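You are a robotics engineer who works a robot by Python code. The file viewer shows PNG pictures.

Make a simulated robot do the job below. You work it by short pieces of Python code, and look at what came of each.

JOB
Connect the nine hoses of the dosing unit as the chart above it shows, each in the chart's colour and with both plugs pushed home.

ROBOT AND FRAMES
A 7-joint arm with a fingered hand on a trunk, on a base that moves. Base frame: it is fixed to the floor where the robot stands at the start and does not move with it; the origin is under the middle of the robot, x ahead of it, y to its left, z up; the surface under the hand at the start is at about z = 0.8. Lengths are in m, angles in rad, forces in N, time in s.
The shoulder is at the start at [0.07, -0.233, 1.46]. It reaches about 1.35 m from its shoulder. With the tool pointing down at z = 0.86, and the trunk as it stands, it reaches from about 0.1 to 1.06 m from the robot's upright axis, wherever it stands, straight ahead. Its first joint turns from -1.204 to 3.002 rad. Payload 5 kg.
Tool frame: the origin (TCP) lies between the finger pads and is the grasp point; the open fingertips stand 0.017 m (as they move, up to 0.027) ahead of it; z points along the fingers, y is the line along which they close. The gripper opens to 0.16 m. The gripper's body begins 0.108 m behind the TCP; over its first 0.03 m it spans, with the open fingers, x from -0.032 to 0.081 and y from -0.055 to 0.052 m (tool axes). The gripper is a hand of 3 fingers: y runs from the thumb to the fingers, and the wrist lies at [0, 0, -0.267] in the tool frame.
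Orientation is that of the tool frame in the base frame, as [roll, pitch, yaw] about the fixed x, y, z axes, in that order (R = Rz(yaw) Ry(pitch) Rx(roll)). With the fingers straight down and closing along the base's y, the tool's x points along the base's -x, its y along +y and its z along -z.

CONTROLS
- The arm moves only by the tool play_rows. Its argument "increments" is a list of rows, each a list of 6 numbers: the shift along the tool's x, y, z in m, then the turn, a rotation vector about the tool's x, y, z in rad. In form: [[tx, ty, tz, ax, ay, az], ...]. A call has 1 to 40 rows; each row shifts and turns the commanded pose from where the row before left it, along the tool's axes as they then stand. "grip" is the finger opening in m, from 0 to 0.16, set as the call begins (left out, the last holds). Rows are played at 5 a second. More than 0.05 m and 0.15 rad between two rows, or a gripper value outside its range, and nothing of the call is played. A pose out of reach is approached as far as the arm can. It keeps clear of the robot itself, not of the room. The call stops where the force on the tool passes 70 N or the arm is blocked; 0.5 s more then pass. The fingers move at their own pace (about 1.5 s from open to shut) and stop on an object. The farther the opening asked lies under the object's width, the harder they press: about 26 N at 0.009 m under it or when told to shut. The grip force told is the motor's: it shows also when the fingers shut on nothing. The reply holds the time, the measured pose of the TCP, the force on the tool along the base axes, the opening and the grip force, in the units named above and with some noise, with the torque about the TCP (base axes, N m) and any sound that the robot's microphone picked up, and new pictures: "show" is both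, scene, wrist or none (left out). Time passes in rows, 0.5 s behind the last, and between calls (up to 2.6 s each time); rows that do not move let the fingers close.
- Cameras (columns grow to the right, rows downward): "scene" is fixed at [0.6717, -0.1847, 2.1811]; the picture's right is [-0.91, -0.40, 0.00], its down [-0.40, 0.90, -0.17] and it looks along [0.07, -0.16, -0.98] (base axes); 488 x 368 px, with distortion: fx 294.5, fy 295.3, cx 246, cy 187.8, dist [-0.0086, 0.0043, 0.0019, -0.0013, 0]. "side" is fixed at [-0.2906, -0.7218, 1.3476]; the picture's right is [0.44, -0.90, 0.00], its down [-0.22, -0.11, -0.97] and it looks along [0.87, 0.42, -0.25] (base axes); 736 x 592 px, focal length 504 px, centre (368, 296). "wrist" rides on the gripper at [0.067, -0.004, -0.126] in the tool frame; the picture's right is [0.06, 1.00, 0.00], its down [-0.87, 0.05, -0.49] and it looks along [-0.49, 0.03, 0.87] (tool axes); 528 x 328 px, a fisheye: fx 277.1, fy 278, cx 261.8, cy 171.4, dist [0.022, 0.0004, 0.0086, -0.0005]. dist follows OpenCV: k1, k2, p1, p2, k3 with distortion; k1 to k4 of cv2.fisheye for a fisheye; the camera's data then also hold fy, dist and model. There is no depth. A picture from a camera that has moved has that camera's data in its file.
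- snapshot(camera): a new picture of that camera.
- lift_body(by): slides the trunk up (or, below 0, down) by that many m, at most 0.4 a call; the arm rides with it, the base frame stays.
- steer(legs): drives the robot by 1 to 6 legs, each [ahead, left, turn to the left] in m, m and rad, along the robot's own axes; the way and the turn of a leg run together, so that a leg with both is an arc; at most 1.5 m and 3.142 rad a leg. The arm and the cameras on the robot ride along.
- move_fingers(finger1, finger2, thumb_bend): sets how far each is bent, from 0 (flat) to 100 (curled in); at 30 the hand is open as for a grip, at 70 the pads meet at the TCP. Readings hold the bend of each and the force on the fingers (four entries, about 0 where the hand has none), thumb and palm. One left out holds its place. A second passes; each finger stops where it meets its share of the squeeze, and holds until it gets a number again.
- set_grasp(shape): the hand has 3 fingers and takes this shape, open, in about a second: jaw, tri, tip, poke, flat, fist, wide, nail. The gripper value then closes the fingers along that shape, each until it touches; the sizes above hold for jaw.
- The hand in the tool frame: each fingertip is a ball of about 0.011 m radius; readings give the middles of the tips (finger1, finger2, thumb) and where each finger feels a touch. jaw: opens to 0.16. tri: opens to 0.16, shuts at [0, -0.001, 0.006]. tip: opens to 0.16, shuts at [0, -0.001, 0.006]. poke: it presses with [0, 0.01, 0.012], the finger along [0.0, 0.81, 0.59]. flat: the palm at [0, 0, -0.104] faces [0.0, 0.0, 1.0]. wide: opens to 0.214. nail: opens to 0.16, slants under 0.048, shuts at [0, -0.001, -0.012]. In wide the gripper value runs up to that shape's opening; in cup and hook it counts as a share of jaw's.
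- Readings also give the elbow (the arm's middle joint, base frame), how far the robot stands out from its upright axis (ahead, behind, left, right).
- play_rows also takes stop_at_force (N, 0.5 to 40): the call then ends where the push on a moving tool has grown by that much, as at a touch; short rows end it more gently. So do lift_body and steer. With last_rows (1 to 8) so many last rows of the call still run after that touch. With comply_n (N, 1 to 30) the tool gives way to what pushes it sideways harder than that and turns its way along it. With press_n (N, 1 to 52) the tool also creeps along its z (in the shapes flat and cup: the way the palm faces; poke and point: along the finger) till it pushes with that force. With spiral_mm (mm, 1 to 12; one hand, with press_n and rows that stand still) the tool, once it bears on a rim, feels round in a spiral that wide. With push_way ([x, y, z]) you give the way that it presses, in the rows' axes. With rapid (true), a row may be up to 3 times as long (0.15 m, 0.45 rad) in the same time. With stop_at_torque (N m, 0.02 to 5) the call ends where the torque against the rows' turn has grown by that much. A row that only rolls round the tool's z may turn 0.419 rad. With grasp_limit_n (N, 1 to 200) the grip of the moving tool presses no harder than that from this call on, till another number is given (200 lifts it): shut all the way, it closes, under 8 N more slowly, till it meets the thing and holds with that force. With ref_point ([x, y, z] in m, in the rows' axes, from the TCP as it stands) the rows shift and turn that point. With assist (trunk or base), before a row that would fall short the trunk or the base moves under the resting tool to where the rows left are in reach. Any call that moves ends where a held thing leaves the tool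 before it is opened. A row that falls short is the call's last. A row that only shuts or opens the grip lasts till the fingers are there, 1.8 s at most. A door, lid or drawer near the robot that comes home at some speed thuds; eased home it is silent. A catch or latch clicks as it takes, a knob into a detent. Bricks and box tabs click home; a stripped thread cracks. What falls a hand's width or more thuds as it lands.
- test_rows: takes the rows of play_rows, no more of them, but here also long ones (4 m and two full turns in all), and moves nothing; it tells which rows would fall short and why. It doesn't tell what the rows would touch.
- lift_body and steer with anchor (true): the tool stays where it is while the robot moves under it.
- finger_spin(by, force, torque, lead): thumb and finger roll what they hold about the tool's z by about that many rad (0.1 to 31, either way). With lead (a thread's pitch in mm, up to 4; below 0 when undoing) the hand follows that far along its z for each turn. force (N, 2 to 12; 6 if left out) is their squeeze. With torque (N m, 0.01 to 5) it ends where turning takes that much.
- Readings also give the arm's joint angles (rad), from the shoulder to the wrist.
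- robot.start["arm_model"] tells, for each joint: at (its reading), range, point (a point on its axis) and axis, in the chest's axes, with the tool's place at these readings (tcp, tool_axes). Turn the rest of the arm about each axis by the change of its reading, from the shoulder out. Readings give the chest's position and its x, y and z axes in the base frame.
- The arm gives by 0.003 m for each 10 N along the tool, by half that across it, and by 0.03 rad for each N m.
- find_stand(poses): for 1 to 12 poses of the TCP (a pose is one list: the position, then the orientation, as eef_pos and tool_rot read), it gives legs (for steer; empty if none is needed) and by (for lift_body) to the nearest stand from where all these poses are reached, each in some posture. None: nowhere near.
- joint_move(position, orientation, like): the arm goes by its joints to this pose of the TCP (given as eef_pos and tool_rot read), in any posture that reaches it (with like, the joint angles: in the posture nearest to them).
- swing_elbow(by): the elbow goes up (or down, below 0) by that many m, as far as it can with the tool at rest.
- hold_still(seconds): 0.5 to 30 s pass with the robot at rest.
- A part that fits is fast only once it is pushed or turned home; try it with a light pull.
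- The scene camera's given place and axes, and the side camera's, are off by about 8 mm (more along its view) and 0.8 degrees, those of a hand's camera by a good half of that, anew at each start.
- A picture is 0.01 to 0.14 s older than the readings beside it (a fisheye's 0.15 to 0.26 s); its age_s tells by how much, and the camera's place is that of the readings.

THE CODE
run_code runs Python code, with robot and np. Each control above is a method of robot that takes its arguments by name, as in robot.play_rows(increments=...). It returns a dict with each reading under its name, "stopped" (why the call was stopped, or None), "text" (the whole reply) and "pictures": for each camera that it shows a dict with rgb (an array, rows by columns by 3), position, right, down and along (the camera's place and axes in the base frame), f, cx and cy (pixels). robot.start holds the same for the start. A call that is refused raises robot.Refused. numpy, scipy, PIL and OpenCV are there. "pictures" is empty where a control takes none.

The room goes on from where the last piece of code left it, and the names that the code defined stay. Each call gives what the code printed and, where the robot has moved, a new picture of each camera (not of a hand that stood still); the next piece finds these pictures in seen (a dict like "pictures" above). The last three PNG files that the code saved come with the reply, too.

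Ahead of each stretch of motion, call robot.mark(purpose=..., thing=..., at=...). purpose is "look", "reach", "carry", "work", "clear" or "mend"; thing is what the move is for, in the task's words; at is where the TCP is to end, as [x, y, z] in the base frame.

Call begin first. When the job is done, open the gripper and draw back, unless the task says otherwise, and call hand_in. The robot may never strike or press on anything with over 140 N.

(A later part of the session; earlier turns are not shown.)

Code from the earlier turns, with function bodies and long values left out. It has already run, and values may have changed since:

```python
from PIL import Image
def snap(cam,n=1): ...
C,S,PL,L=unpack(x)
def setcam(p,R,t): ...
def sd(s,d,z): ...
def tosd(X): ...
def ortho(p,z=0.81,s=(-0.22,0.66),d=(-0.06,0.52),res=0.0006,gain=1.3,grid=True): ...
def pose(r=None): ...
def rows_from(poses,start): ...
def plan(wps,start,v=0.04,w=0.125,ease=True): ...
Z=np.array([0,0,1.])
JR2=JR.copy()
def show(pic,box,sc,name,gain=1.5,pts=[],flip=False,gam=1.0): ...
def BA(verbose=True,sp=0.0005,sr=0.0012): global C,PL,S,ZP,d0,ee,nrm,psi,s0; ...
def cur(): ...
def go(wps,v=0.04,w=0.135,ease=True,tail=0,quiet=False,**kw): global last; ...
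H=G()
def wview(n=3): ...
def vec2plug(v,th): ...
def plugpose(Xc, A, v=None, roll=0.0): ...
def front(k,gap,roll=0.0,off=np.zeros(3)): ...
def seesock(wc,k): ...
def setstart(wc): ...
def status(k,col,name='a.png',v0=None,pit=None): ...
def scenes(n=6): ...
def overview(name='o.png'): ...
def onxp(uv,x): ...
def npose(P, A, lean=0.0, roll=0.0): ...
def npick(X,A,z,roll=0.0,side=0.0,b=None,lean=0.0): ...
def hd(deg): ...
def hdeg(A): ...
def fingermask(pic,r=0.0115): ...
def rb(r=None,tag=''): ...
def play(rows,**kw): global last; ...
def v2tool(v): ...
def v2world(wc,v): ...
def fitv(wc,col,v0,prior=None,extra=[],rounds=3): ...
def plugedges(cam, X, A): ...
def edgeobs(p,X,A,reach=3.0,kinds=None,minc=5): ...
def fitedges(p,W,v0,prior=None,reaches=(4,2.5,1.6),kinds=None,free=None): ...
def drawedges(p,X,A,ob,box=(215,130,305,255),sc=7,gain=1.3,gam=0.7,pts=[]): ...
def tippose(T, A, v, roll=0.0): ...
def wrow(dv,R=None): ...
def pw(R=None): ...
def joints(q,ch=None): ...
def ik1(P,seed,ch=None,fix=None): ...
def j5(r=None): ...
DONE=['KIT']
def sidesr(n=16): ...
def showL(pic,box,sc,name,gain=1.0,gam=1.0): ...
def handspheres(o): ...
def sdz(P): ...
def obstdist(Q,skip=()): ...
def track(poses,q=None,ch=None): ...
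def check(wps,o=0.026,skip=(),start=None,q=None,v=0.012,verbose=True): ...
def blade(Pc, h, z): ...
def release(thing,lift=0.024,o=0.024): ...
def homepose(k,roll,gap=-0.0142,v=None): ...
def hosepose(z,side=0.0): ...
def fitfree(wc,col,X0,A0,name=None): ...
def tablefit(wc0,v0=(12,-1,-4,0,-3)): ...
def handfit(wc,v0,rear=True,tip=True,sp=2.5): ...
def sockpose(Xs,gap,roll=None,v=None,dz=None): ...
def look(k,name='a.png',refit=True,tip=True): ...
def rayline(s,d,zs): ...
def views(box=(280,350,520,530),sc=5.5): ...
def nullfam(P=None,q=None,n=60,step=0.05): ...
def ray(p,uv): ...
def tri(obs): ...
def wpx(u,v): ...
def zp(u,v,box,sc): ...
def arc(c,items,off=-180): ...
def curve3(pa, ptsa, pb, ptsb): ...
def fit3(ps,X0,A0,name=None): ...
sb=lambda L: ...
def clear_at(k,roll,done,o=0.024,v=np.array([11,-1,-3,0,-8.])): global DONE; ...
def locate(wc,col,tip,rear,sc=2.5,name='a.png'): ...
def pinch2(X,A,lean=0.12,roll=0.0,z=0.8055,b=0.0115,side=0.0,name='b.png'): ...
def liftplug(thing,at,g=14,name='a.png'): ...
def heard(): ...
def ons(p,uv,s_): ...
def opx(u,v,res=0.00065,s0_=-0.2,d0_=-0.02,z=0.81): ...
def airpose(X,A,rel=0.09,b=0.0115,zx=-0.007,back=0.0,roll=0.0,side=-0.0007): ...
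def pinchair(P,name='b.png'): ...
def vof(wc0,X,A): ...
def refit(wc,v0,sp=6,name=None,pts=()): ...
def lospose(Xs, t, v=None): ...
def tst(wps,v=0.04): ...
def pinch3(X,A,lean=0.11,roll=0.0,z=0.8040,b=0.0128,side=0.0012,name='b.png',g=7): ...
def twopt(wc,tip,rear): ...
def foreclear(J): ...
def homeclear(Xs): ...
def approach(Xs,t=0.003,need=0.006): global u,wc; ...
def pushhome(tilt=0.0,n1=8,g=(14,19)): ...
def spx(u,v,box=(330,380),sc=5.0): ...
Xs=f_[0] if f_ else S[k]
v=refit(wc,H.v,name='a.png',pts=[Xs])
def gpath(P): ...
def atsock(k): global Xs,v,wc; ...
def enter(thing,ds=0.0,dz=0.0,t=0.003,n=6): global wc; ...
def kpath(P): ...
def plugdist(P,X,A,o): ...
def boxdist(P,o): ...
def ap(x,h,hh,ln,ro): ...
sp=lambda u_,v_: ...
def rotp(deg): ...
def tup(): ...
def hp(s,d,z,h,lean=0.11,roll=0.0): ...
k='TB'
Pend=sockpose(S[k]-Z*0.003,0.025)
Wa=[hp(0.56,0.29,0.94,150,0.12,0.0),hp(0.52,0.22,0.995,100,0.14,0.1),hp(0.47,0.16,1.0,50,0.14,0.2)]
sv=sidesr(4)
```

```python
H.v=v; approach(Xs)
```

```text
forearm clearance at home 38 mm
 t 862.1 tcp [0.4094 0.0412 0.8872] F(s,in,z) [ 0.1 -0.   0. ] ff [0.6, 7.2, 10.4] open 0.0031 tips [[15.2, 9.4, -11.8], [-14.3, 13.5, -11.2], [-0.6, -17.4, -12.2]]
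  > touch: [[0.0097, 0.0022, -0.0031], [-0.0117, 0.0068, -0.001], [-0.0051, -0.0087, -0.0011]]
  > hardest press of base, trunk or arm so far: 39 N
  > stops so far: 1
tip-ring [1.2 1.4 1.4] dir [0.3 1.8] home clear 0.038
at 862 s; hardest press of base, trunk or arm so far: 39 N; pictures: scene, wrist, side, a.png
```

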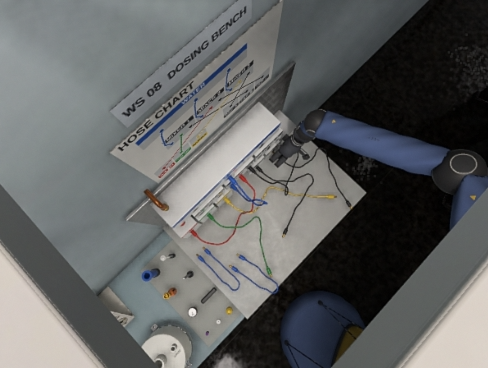

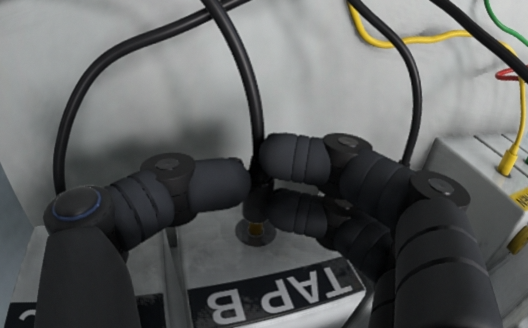

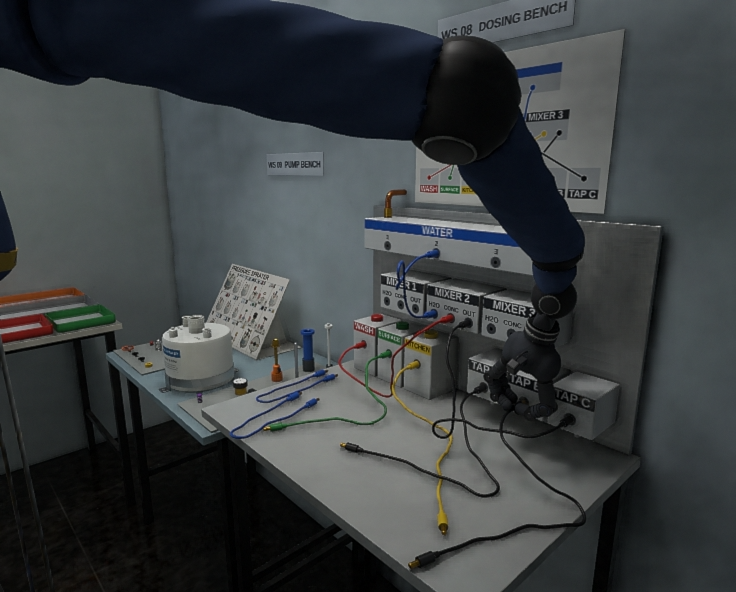

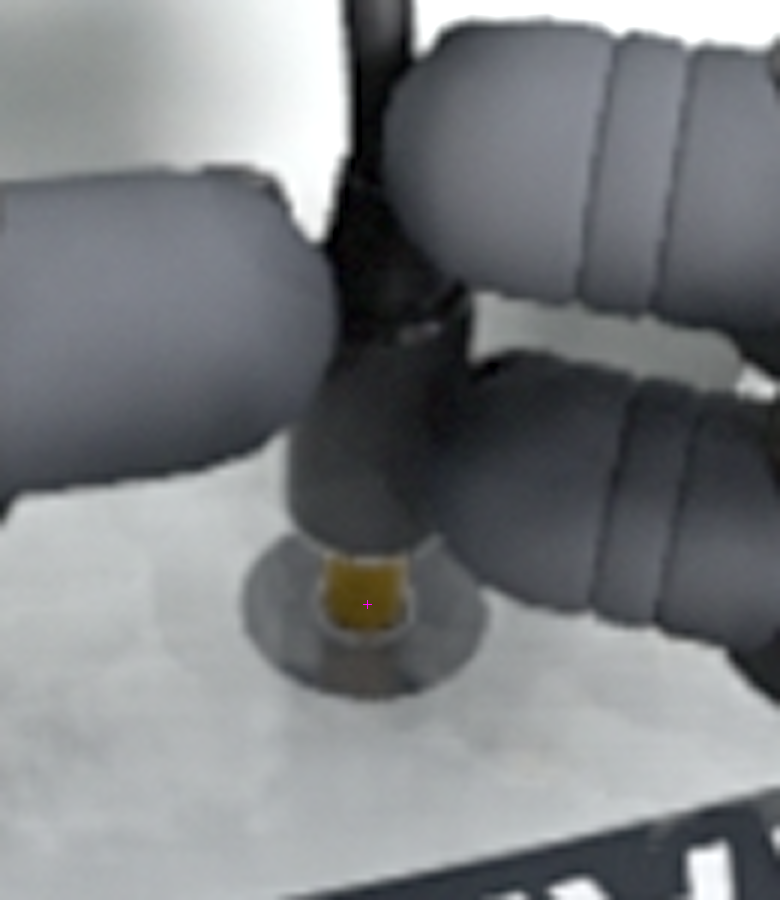

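```python
print(tosd(pose()[0]+tup())-tosd(pose()[0]))
enter('black hose plug into TAP B',ds=-0.0002,dz=0.0004,t=0.002)
```

```text
[0.2985 0.     0.9544]
 t 863.7 tcp [0.41   0.0381 0.8866] F(s,in,z) [ 0.7 -1.6  0.2] ff [1.1, 7.1, 10.7] open 0.0031 tips [[15.0, 7.8, -12.4], [-14.3, 13.5, -11.2], [-0.6, -17.4, -12.2]]
  > touch: [[0.009, 0.0028, -0.0033], [-0.0108, 0.0073, -0.0007], [-0.0047, -0.0092, -0.0018]]
  > hardest press of base, trunk or arm so far: 39 N
  > stops so far: 1
home clear 0.038 j5 [0.492 0.085 1.232]
at 864 s; hardest press of base, trunk or arm so far: 39 N; pictures: scene, wrist, side, a.png
```

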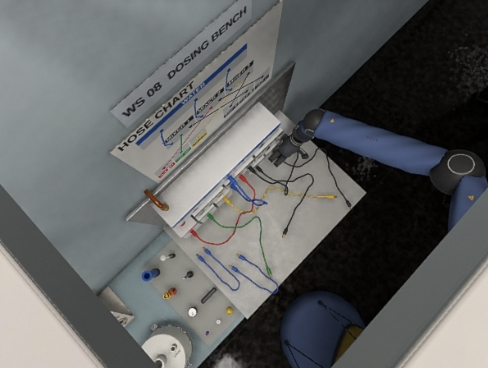

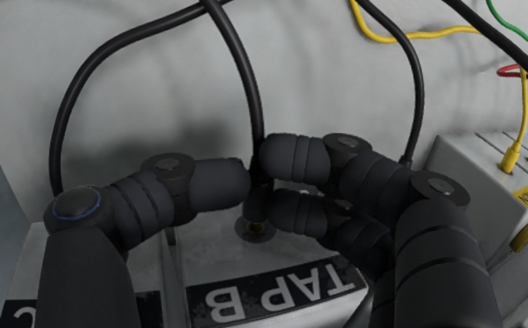

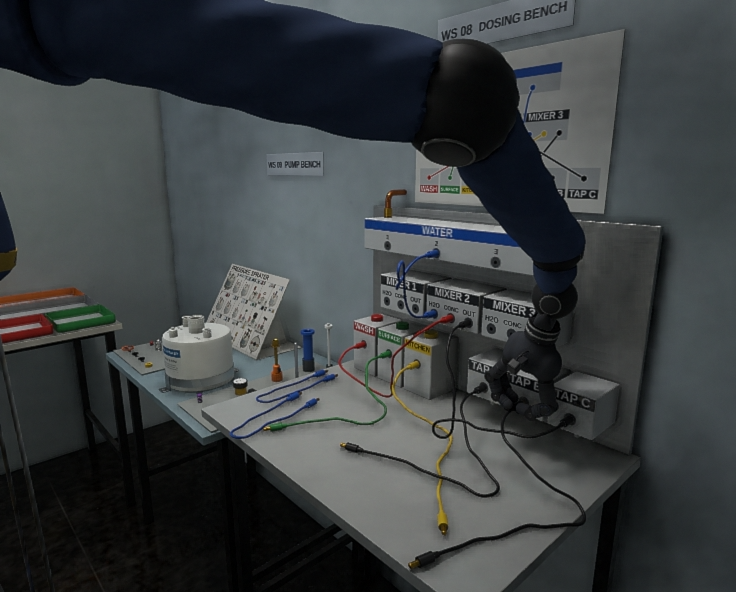

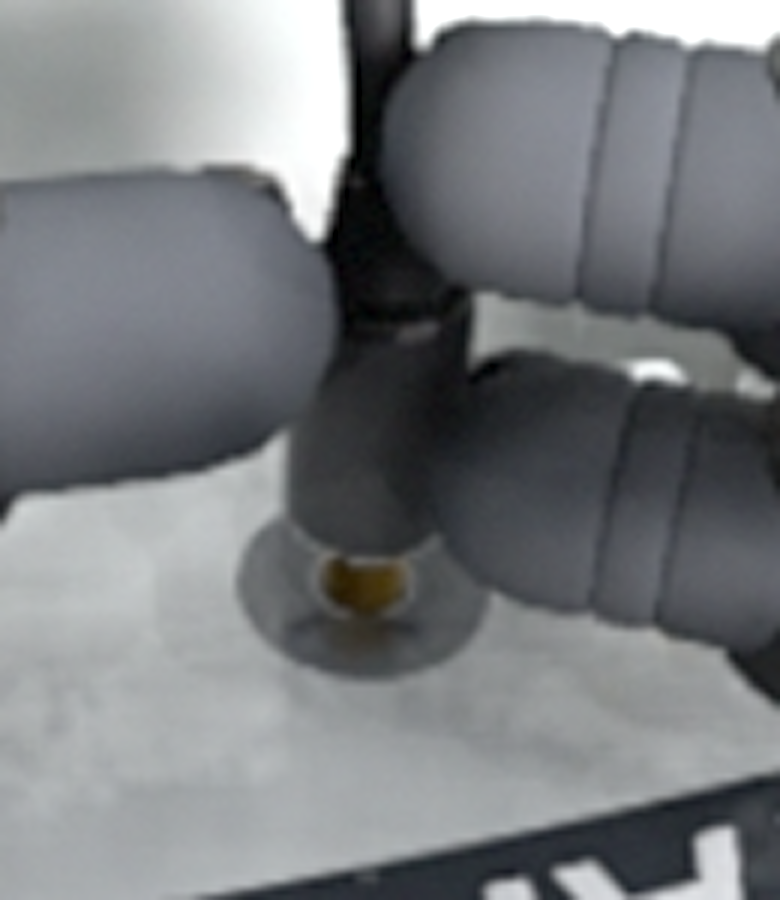

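```python
w=pushhome(tilt=0.02)
```

```text
t 865.5 tcp [0.4105 0.0326 0.8857] F(s,in,z) [ 0.7 -6.1 -0.4] ff [2.7, 9.1, 13.2] open 0.0025 tips [[15.2, 8.0, -12.1], [-14.1, 14.2, -10.0], [0.3, -16.7, -11.4]]
  > touch: [[0.0085, 0.0013, -0.0031], [-0.0129, 0.0075, -0.0009], [-0.0045, -0.0085, -0.0019]]
  > hardest press of base, trunk or arm so far: 39 N
  > stops so far: 1
 t 868.1 tcp [0.4091 0.0266 0.8853] F(s,in,z) [  0.2 -12.7   1.8] ff [7.8, 12.7, 18.5] open 0.0016 tips [[15.2, 8.0, -12.1], [-14.1, 14.2, -10.0], [0.1, -15.5, -12.2]]
  > touch: [[0.0085, 0.0025, -0.0022], [-0.0122, 0.0072, 0.0003], [-0.0055, -0.0082, -0.0012]]
  > heard: snap
  > hardest press of base, trunk or arm so far: 39 N
  > stops so far: 1
['heard: snap'] [0.491 0.08  1.23 ]
at 868 s; hardest press of base, trunk or arm so far: 39 N; pictures: scene, wrist, side, a.png
```

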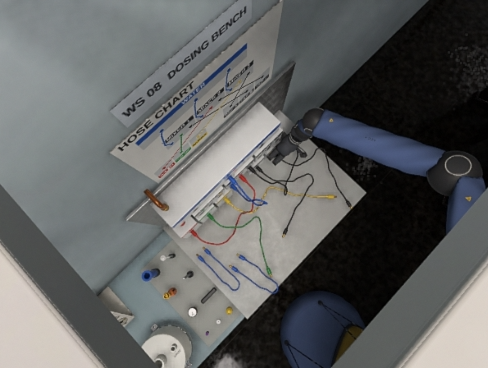

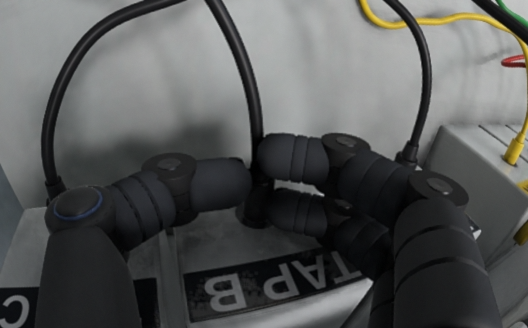

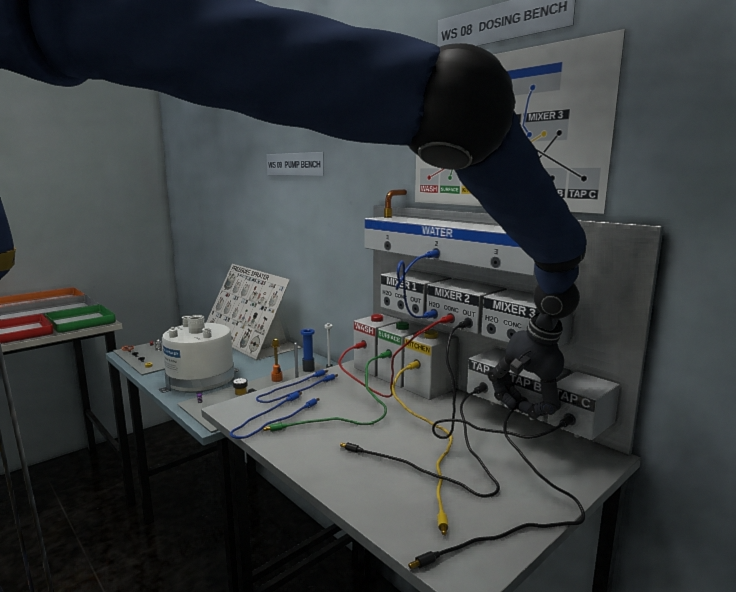

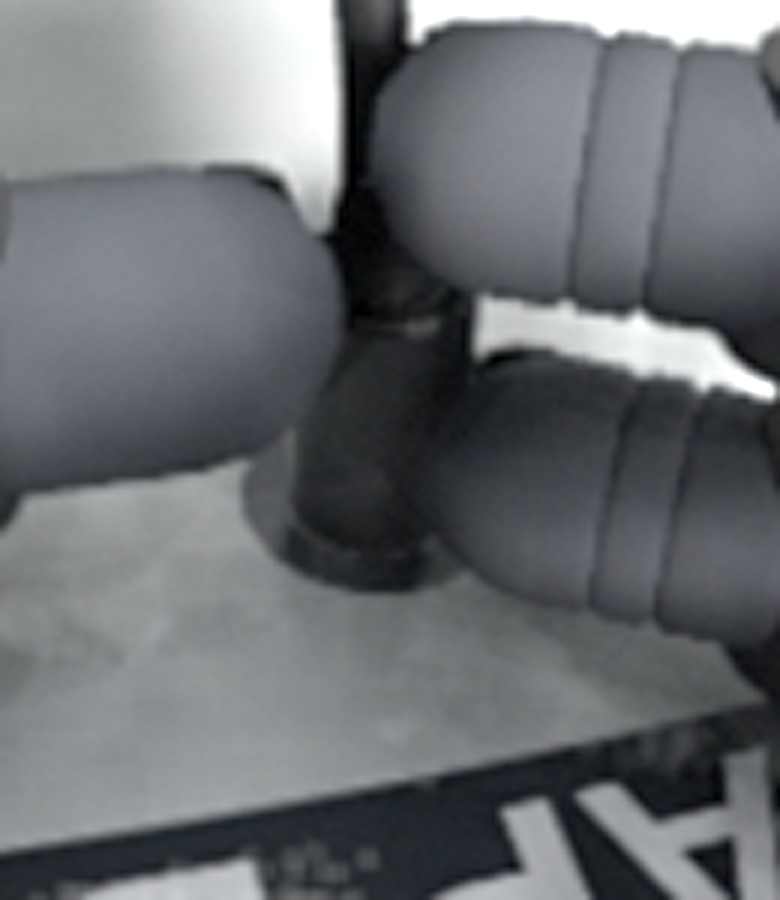

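```python
release('black hose plug in TAP B',o=0.02); DONE.append('TB')
scv=setcam(snap('scene',10),*C['scene']); Image.fromarray(ortho(scv,z=0.8085,s=(0.38,0.62),d=(0.26,0.48),res=0.00025)).save('c.png')
sv=sidesr(6); showL(sv,(380,490,500,590),9,'b.png',1.5,0.85)
```

```text
t 870.0 tcp [0.4159 0.0313 0.9093] F(s,in,z) [ 1.5 -0.5 -0.4] ff [0.0, 0.1, 0.1] open 0.0204 tips [[15.1, 21.2, -10.1], [-14.7, 20.0, -11.3], [0.2, -21.5, -12.8]]
  > hardest press of base, trunk or arm so far: 39 N
  > stops so far: 1
at 870 s; hardest press of base, trunk or arm so far: 39 N; pictures: scene, wrist, side, c.png, b.png
```

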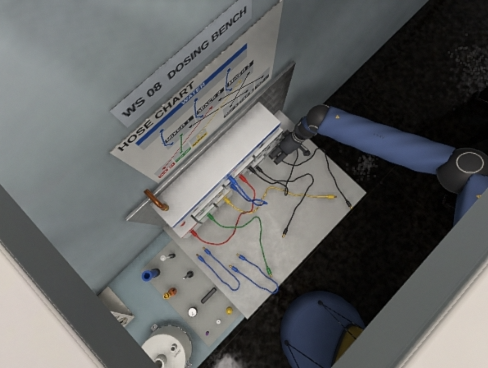

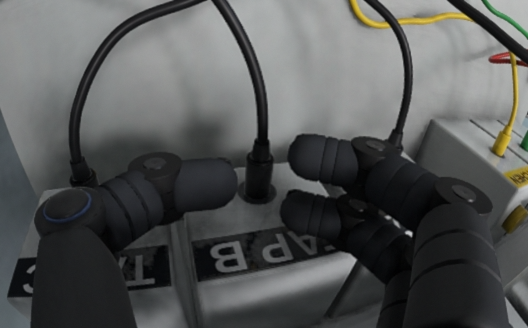

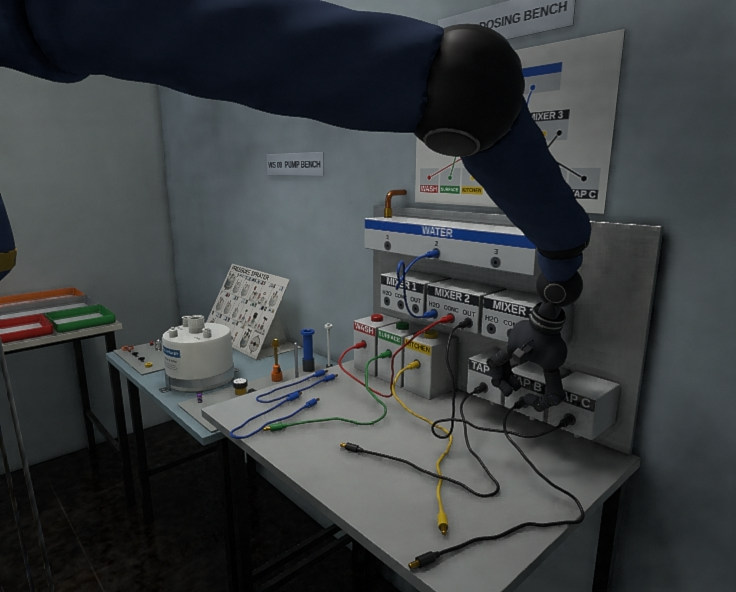

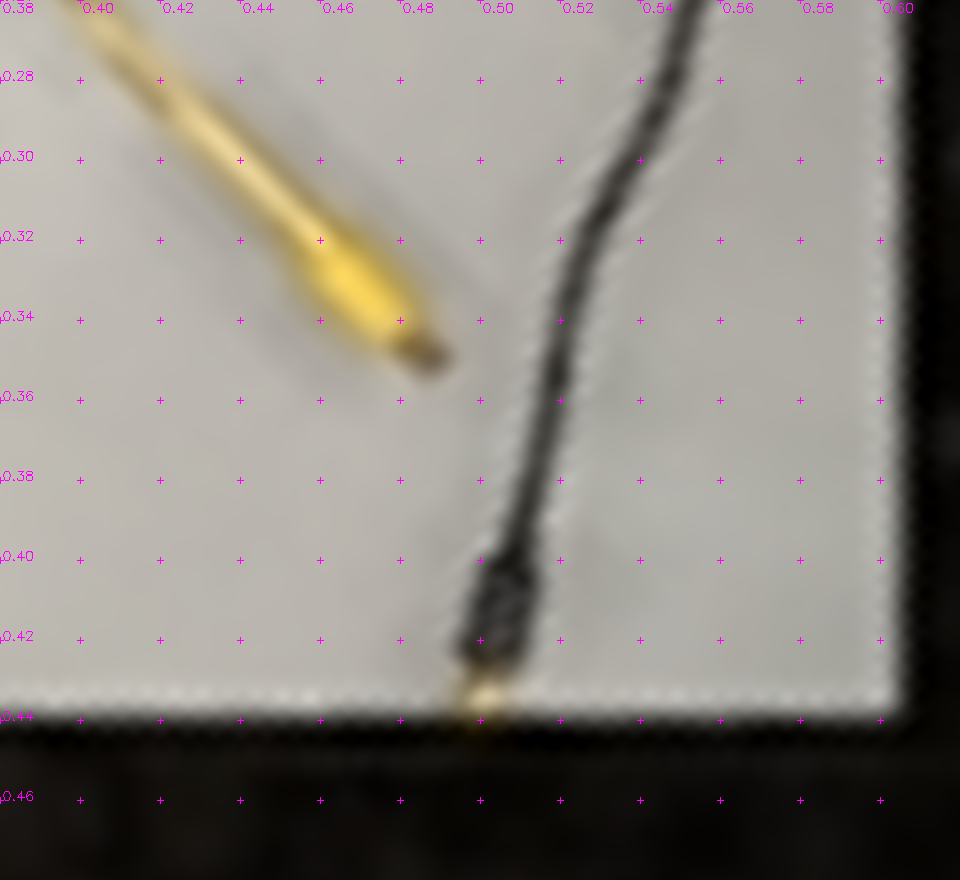

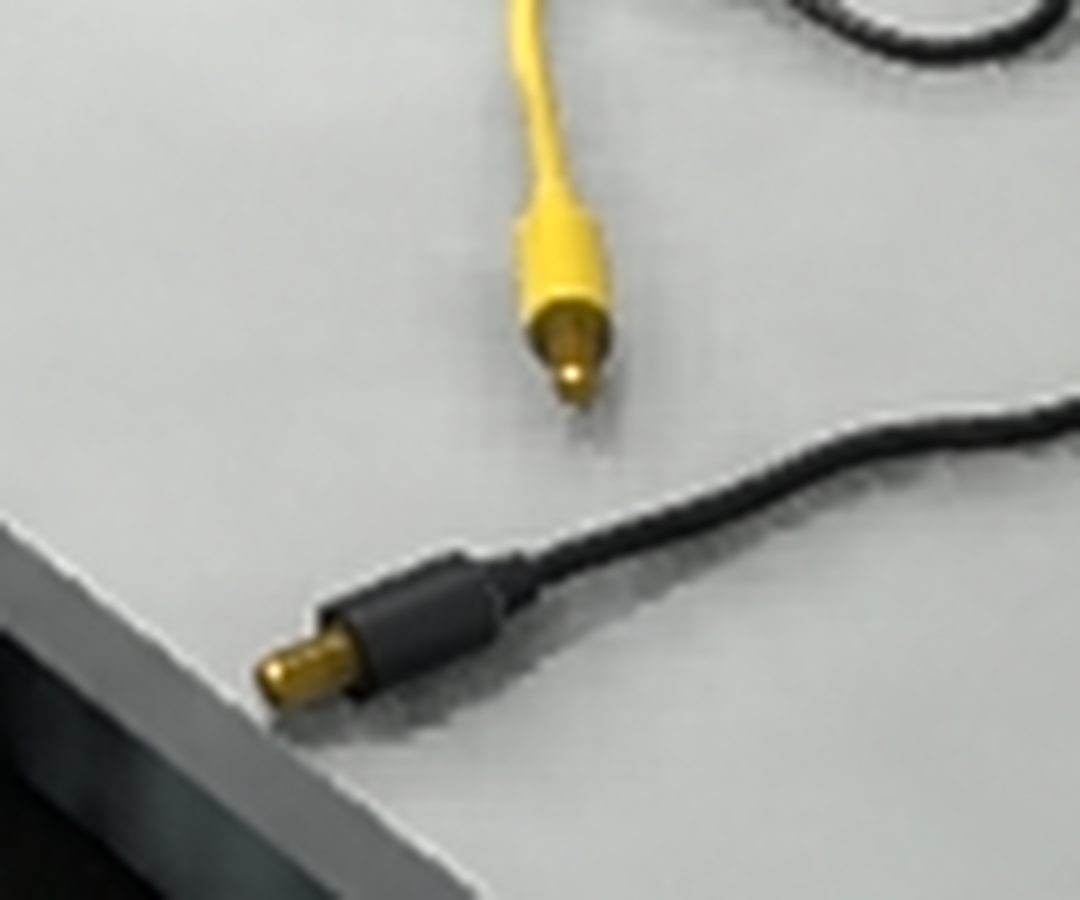

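```python
X=sd(0.506,0.416,ZP); A=hd(169)
Ph=npick(X,A,0.838,b=0.0128,lean=0.11)
W=[hp(0.425,0.065,0.955,5,0.11,0.28),hp(0.45,0.16,0.97,50,0.11,0.18),hp(0.48,0.28,0.94,110,0.11,0.06),hp(0.504,0.38,0.875,158,0.11,0.0),Ph]
print(tst(W)); q=check(W,o=0.024)
robot.mark(purpose='reach',thing='other plug of the TAP B black hose',at=[float(x) for x in npick(X,A,0.8042,b=0.0128,lean=0.11)[0]])
go(W,v=0.04,tail=3,grip=0.024)
wc=wview(); show(wc,(0,0,528,328),2.5,'a.png',1.2,gam=0.8)
```

```text
every row is in reach
39 steps; {'taps': (12, 'frontf', 0), 'mixers': (16, 'frontf', 0)} q end [ 1.05  1.56 -1.86  1.78 -0.85 -0.09 -2.42] min margin j5 0.28 j5 [0.523 0.361 1.196]
 t 875.7 tcp [0.5092 0.4042 0.84  ] F(s,in,z) [ 0.  -0.4 -0.3] ff [0.0, 0.0, 0.0] open 0.0228 tips [[15.1, 21.3, -11.4], [-14.8, 21.9, -11.8], [0.3, -24.4, -13.5]]
  > hardest press of base, trunk or arm so far: 39 N
  > stops so far: 1
at 876 s; hardest press of base, trunk or arm so far: 39 N; pictures: scene, wrist, side, a.png
```

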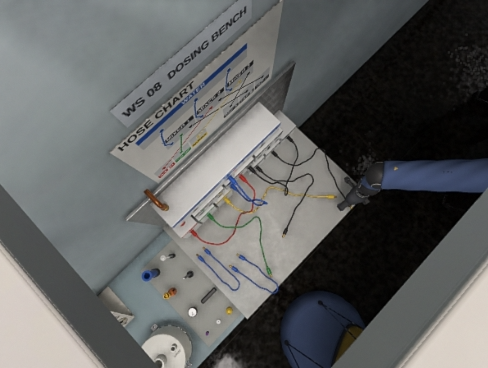

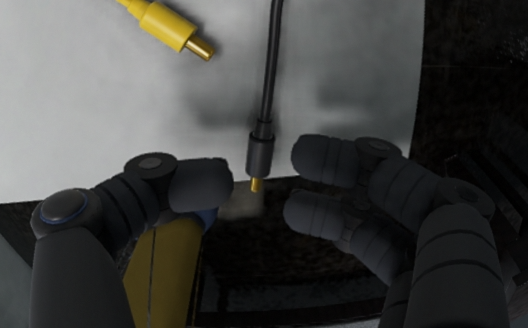

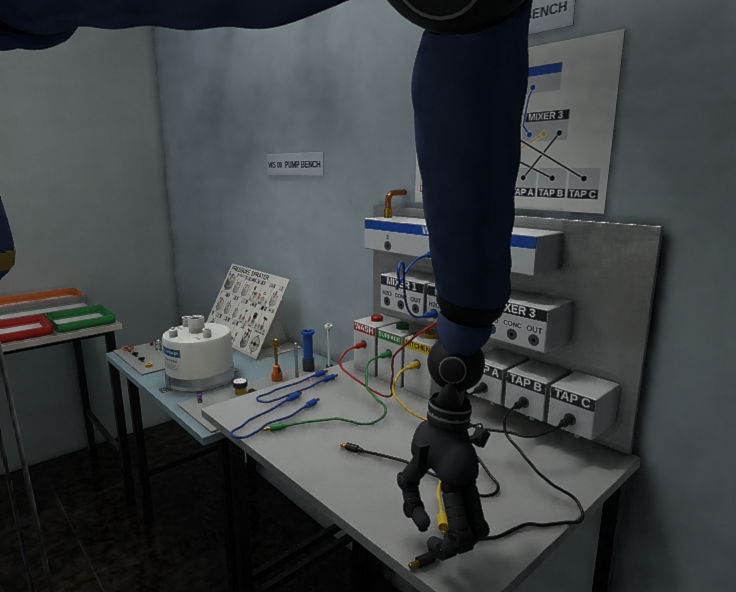

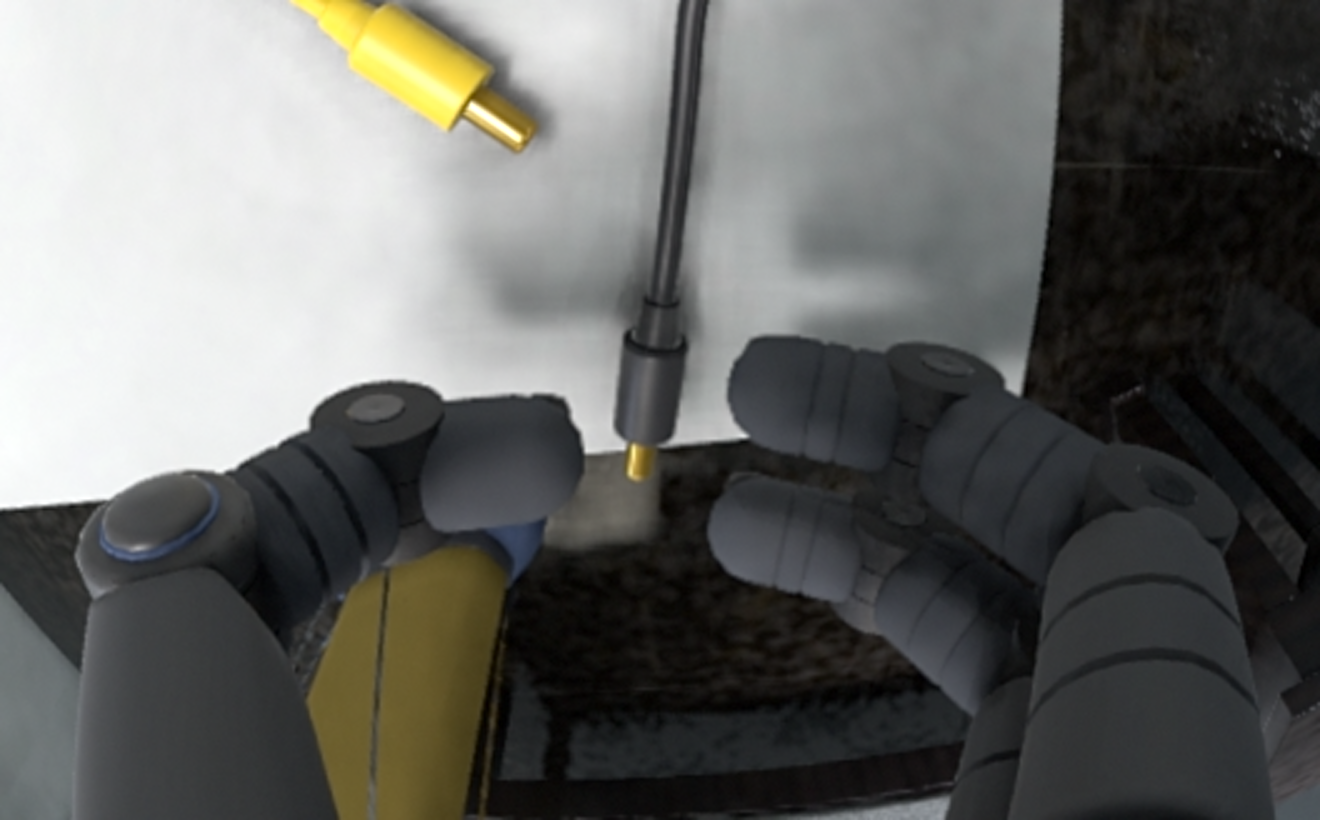

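```python
X,A=locate(wc,'K',(637,481),(662,302))
XY,AY=twopt(wc,(527,135),(318,2))
P=npick(X,A,0.8042,roll=0,side=0.0012,b=0.0126,lean=0.11); print(plugdist(P,XY,AY,0.024))
```

```text
fit [0.5068 0.4152 0.8085] 166.4 pitch 1.2 vs area fit [-0.  -0.1  0. ] 1.0 res 0.32 65 in tool [-5.9  0.6 31.6]
len 52.7 [0.4708 0.3317 0.8085] -135.4
(np.float64(29.6), 'thumb')
at 876 s; hardest press of base, trunk or arm so far: 39 N; pictures: a.png
```

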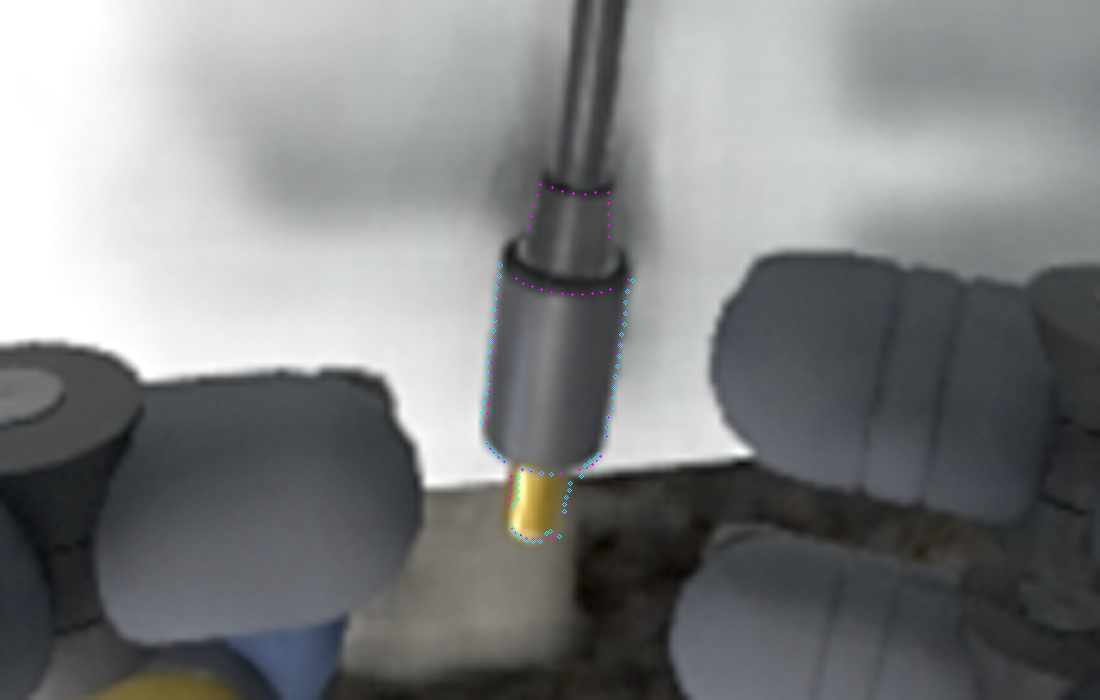

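```python
setstart(wc)
wc=pinch3(X,A,lean=0.11,roll=0.0,z=0.8042,b=0.0126)
k='M1O'; H.roll=-0.27; H.dz=0.0
Pend=sockpose(S[k]-Z*0.003,0.025); print(tosd(Pend[0]))
Wa=[hp(0.509,0.40,0.83,166,0.11,0.0),hp(0.495,0.385,0.93,158,0.13,0.0),hp(0.43,0.355,1.03,135,0.15,0.0),hp(0.28,0.295,1.07,98,0.15,-0.05),hp(0.145,0.22,1.06,68,0.14,-0.15)]
Wb=[hp(0.078,0.145,1.042,42,0.13,-0.24),hp(0.07,0.095,1.03,20,0.12,-0.27),hp(0.082,0.07,1.024,5,0.11,-0.27),Pend]
print(tst(Wa+Wb)); q=check(Wa+Wb,o=0.006); q2=check(Wa+Wb+[sockpose(S[k],-0.0142)],o=0.006)
```

```text
t 877.7 tcp [0.5117 0.4014 0.8035] F(s,in,z) [1.  0.3 0.5] ff [0.0, 0.1, 0.0] open 0.0228 tips [[15.1, 21.3, -11.4], [-14.8, 21.9, -11.8], [0.3, -24.4, -13.5]]
  > hardest press of base, trunk or arm so far: 39 N
  > stops so far: 1
 t 879.4 tcp [0.5116 0.4015 0.804 ] F(s,in,z) [-0.2  0.1  0.4] ff [0.3, 5.1, 6.1] open 0.0047 tips [[14.9, 8.5, -12.3], [-15.3, 12.0, -10.7], [0.2, -17.1, -13.0]]
  > touch: [[0.0092, 0.0022, -0.0023], [-0.0116, 0.0049, -0.0017], [-0.0057, -0.0103, -0.0027]]
  > hardest press of base, trunk or arm so far: 39 N
  > stops so far: 1
 t 880.1 tcp [0.5117 0.4014 0.804 ] F(s,in,z) [ 0.3 -0.2  1.5] ff [0.2, 5.1, 6.2] open 0.0046 tips [[14.9, 8.5, -12.3], [-15.3, 12.0, -10.7], [0.2, -17.1, -13.0]]
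  > touch: [[0.0087, 0.0021, -0.0032], [-0.0126, 0.005, -0.0026], [-0.0054, -0.0095, -0.0026]]
  > hardest press of base, trunk or arm so far: 39 N
  > stops so far: 1
on bench v [12.9 -1.4 -2.8 -2.  -6. ] world pitch 0.6 res 0.29 38
[0.1002 0.0642 1.0195]
every row is in reach
66 steps; {'M2H': (23, 'thumb', 65), 'table': (15, 'rearf', 0)} q end [ 1.32  0.78 -1.5   1.41 -1.61 -0.39  0.98] min margin j5 -0.15 j5 [0.025 0.071 1.367]
70 steps; {'mixers': (0, 'frontf', 69), 'water': (4, 'palm-135', 69), 'M2H': (12, 'thumb', 68), 'table': (15, 'rearf', 0)} q end [ 1.33  0.74 -1.5   1.28 -1.59 -0.39  0.89] min margin j5 -0.15 j5 [0.028 0.034 1.371]
at 880 s; hardest press of base, trunk or arm so far: 39 N; pictures: scene, wrist, side, b.png
```

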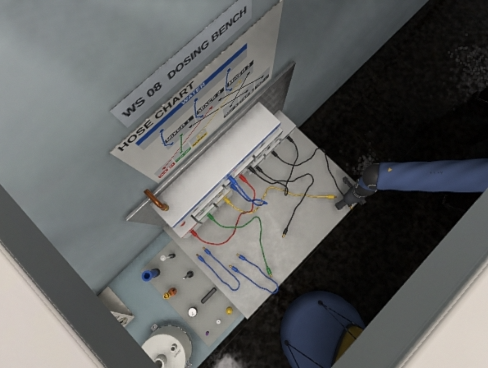

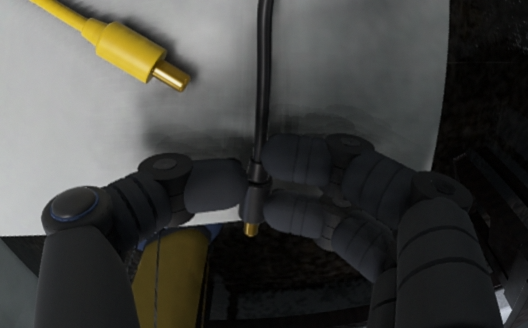

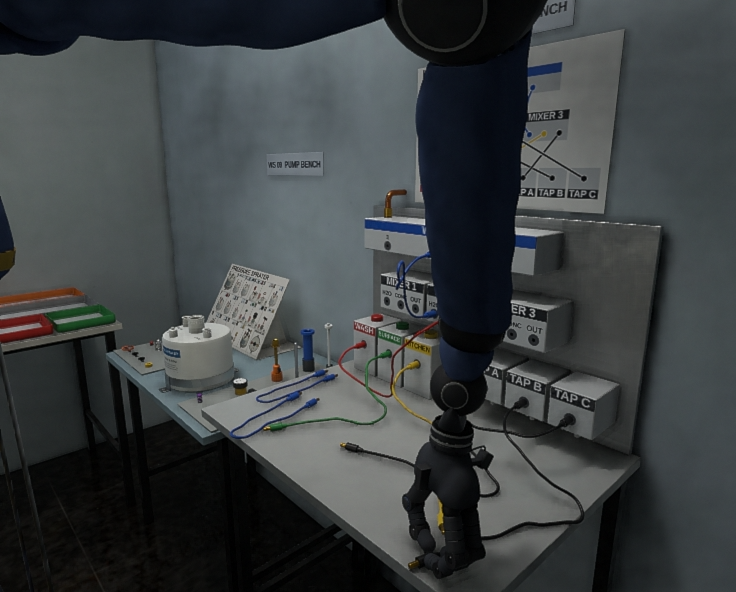

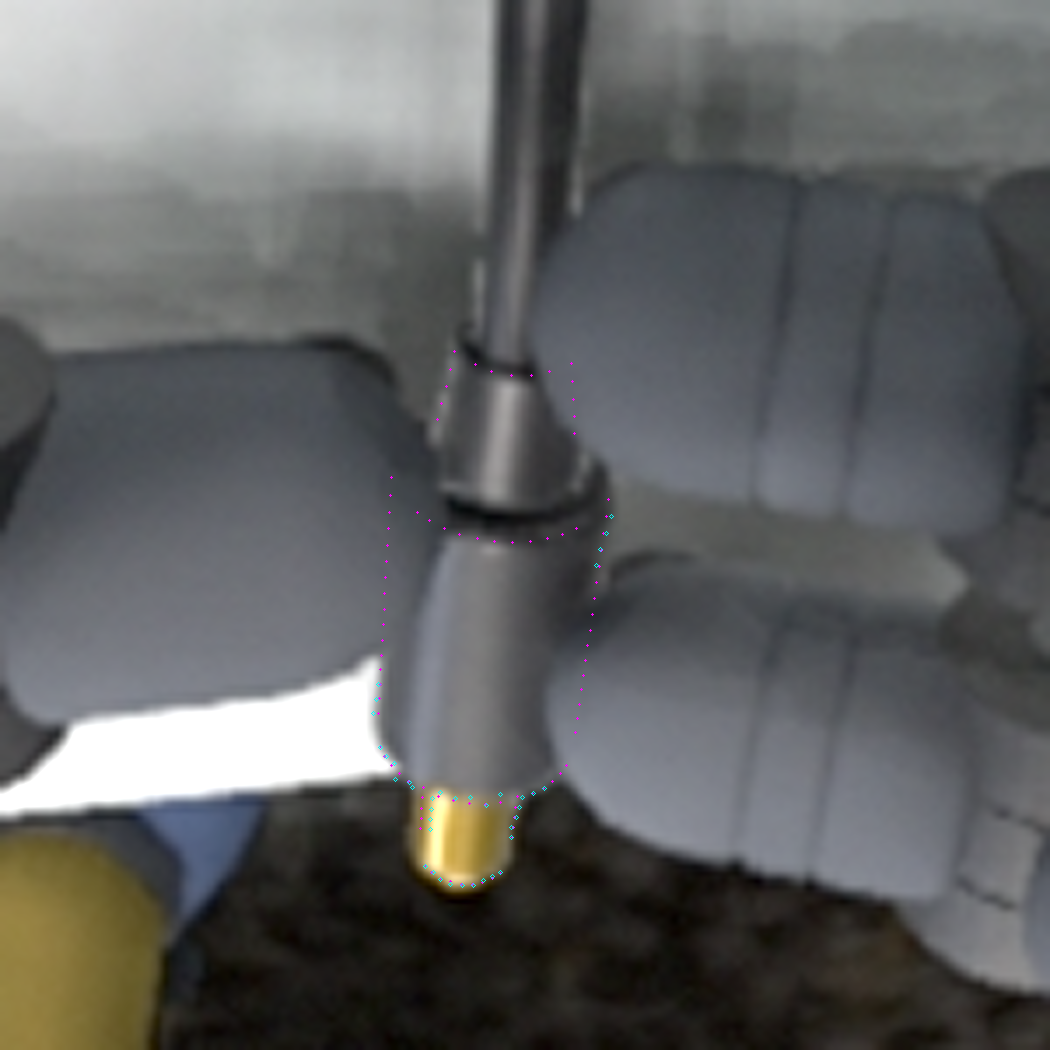

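```python
def tst2(wps):
    st=cur(); ps=plan(wps,st,0.06,0.2,False); rows=rows_from(ps,st); print(len(rows))
    r=robot.test_rows(increments=rows[:40]); return r['text'][:500]
print(tst2(Wa+Wb+[sockpose(S[k],-0.0142)]))
print(JR2)
```

```text
17
every row is in reach
fingertips at the last pose, as now bent (base frame): [[0.797, -0.272, 1.032], [0.826, -0.279, 1.033], [0.802, -0.3, 1.041]]
[[-1.1519  2.9671]
 [-0.4014  2.5656]
 [-2.5656  2.5656]
 [ 0.0349  2.5133]
 [-1.4661  1.4661]
 [-1.6     1.6   ]
 [-3.002   3.002 ]]
at 880 s; hardest press of base, trunk or arm so far: 39 N; pictures: scene, wrist, side
```

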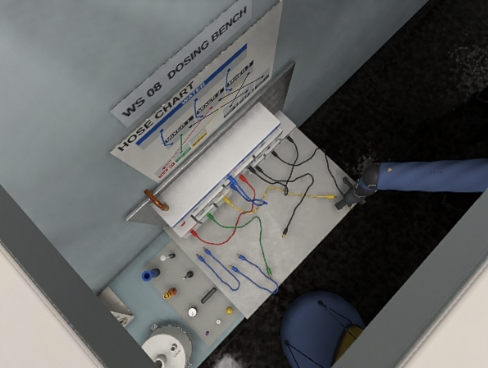

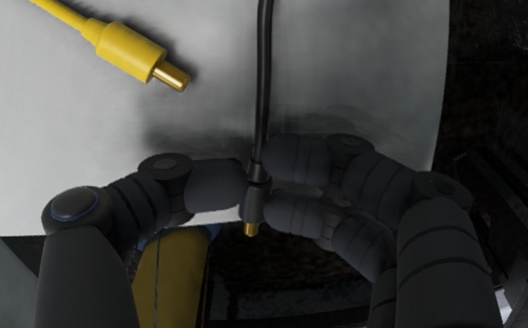

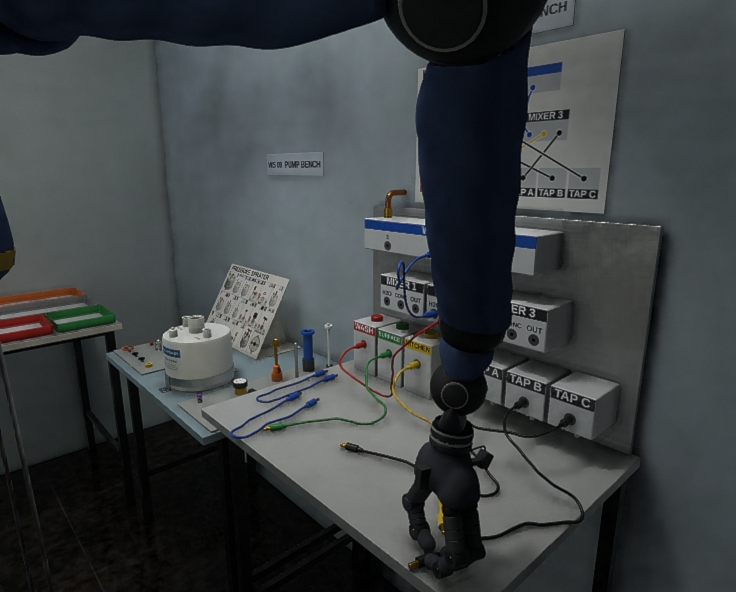

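```python
robot.mark(purpose='carry',thing='black hose plug to MIXER 1 OUT',at=[float(x) for x in Pend[0]])
go(Wa[:4],v=0.024,grip=0.0,grasp_limit_n=11)
wc=views(box=(330,300,650,592),sc=3.6)
```

```text
t 884.5 tcp [0.2783 0.2961 1.0707] F(s,in,z) [0.2 0.8 0.4] ff [0.1, 7.5, 10.3] open 0.0028 tips [[15.1, 9.4, -12.3], [-15.4, 12.8, -10.0], [0.2, -17.1, -13.0]]
  > touch: [-, [-0.0139, 0.0041, -0.0017], [-0.0067, -0.0083, -0.002]]
  > hardest press of base, trunk or arm so far: 39 N
  > stops so far: 1
at 885 s; hardest press of base, trunk or arm so far: 39 N; pictures: scene, wrist, side, a.png, b.png, c.png
```

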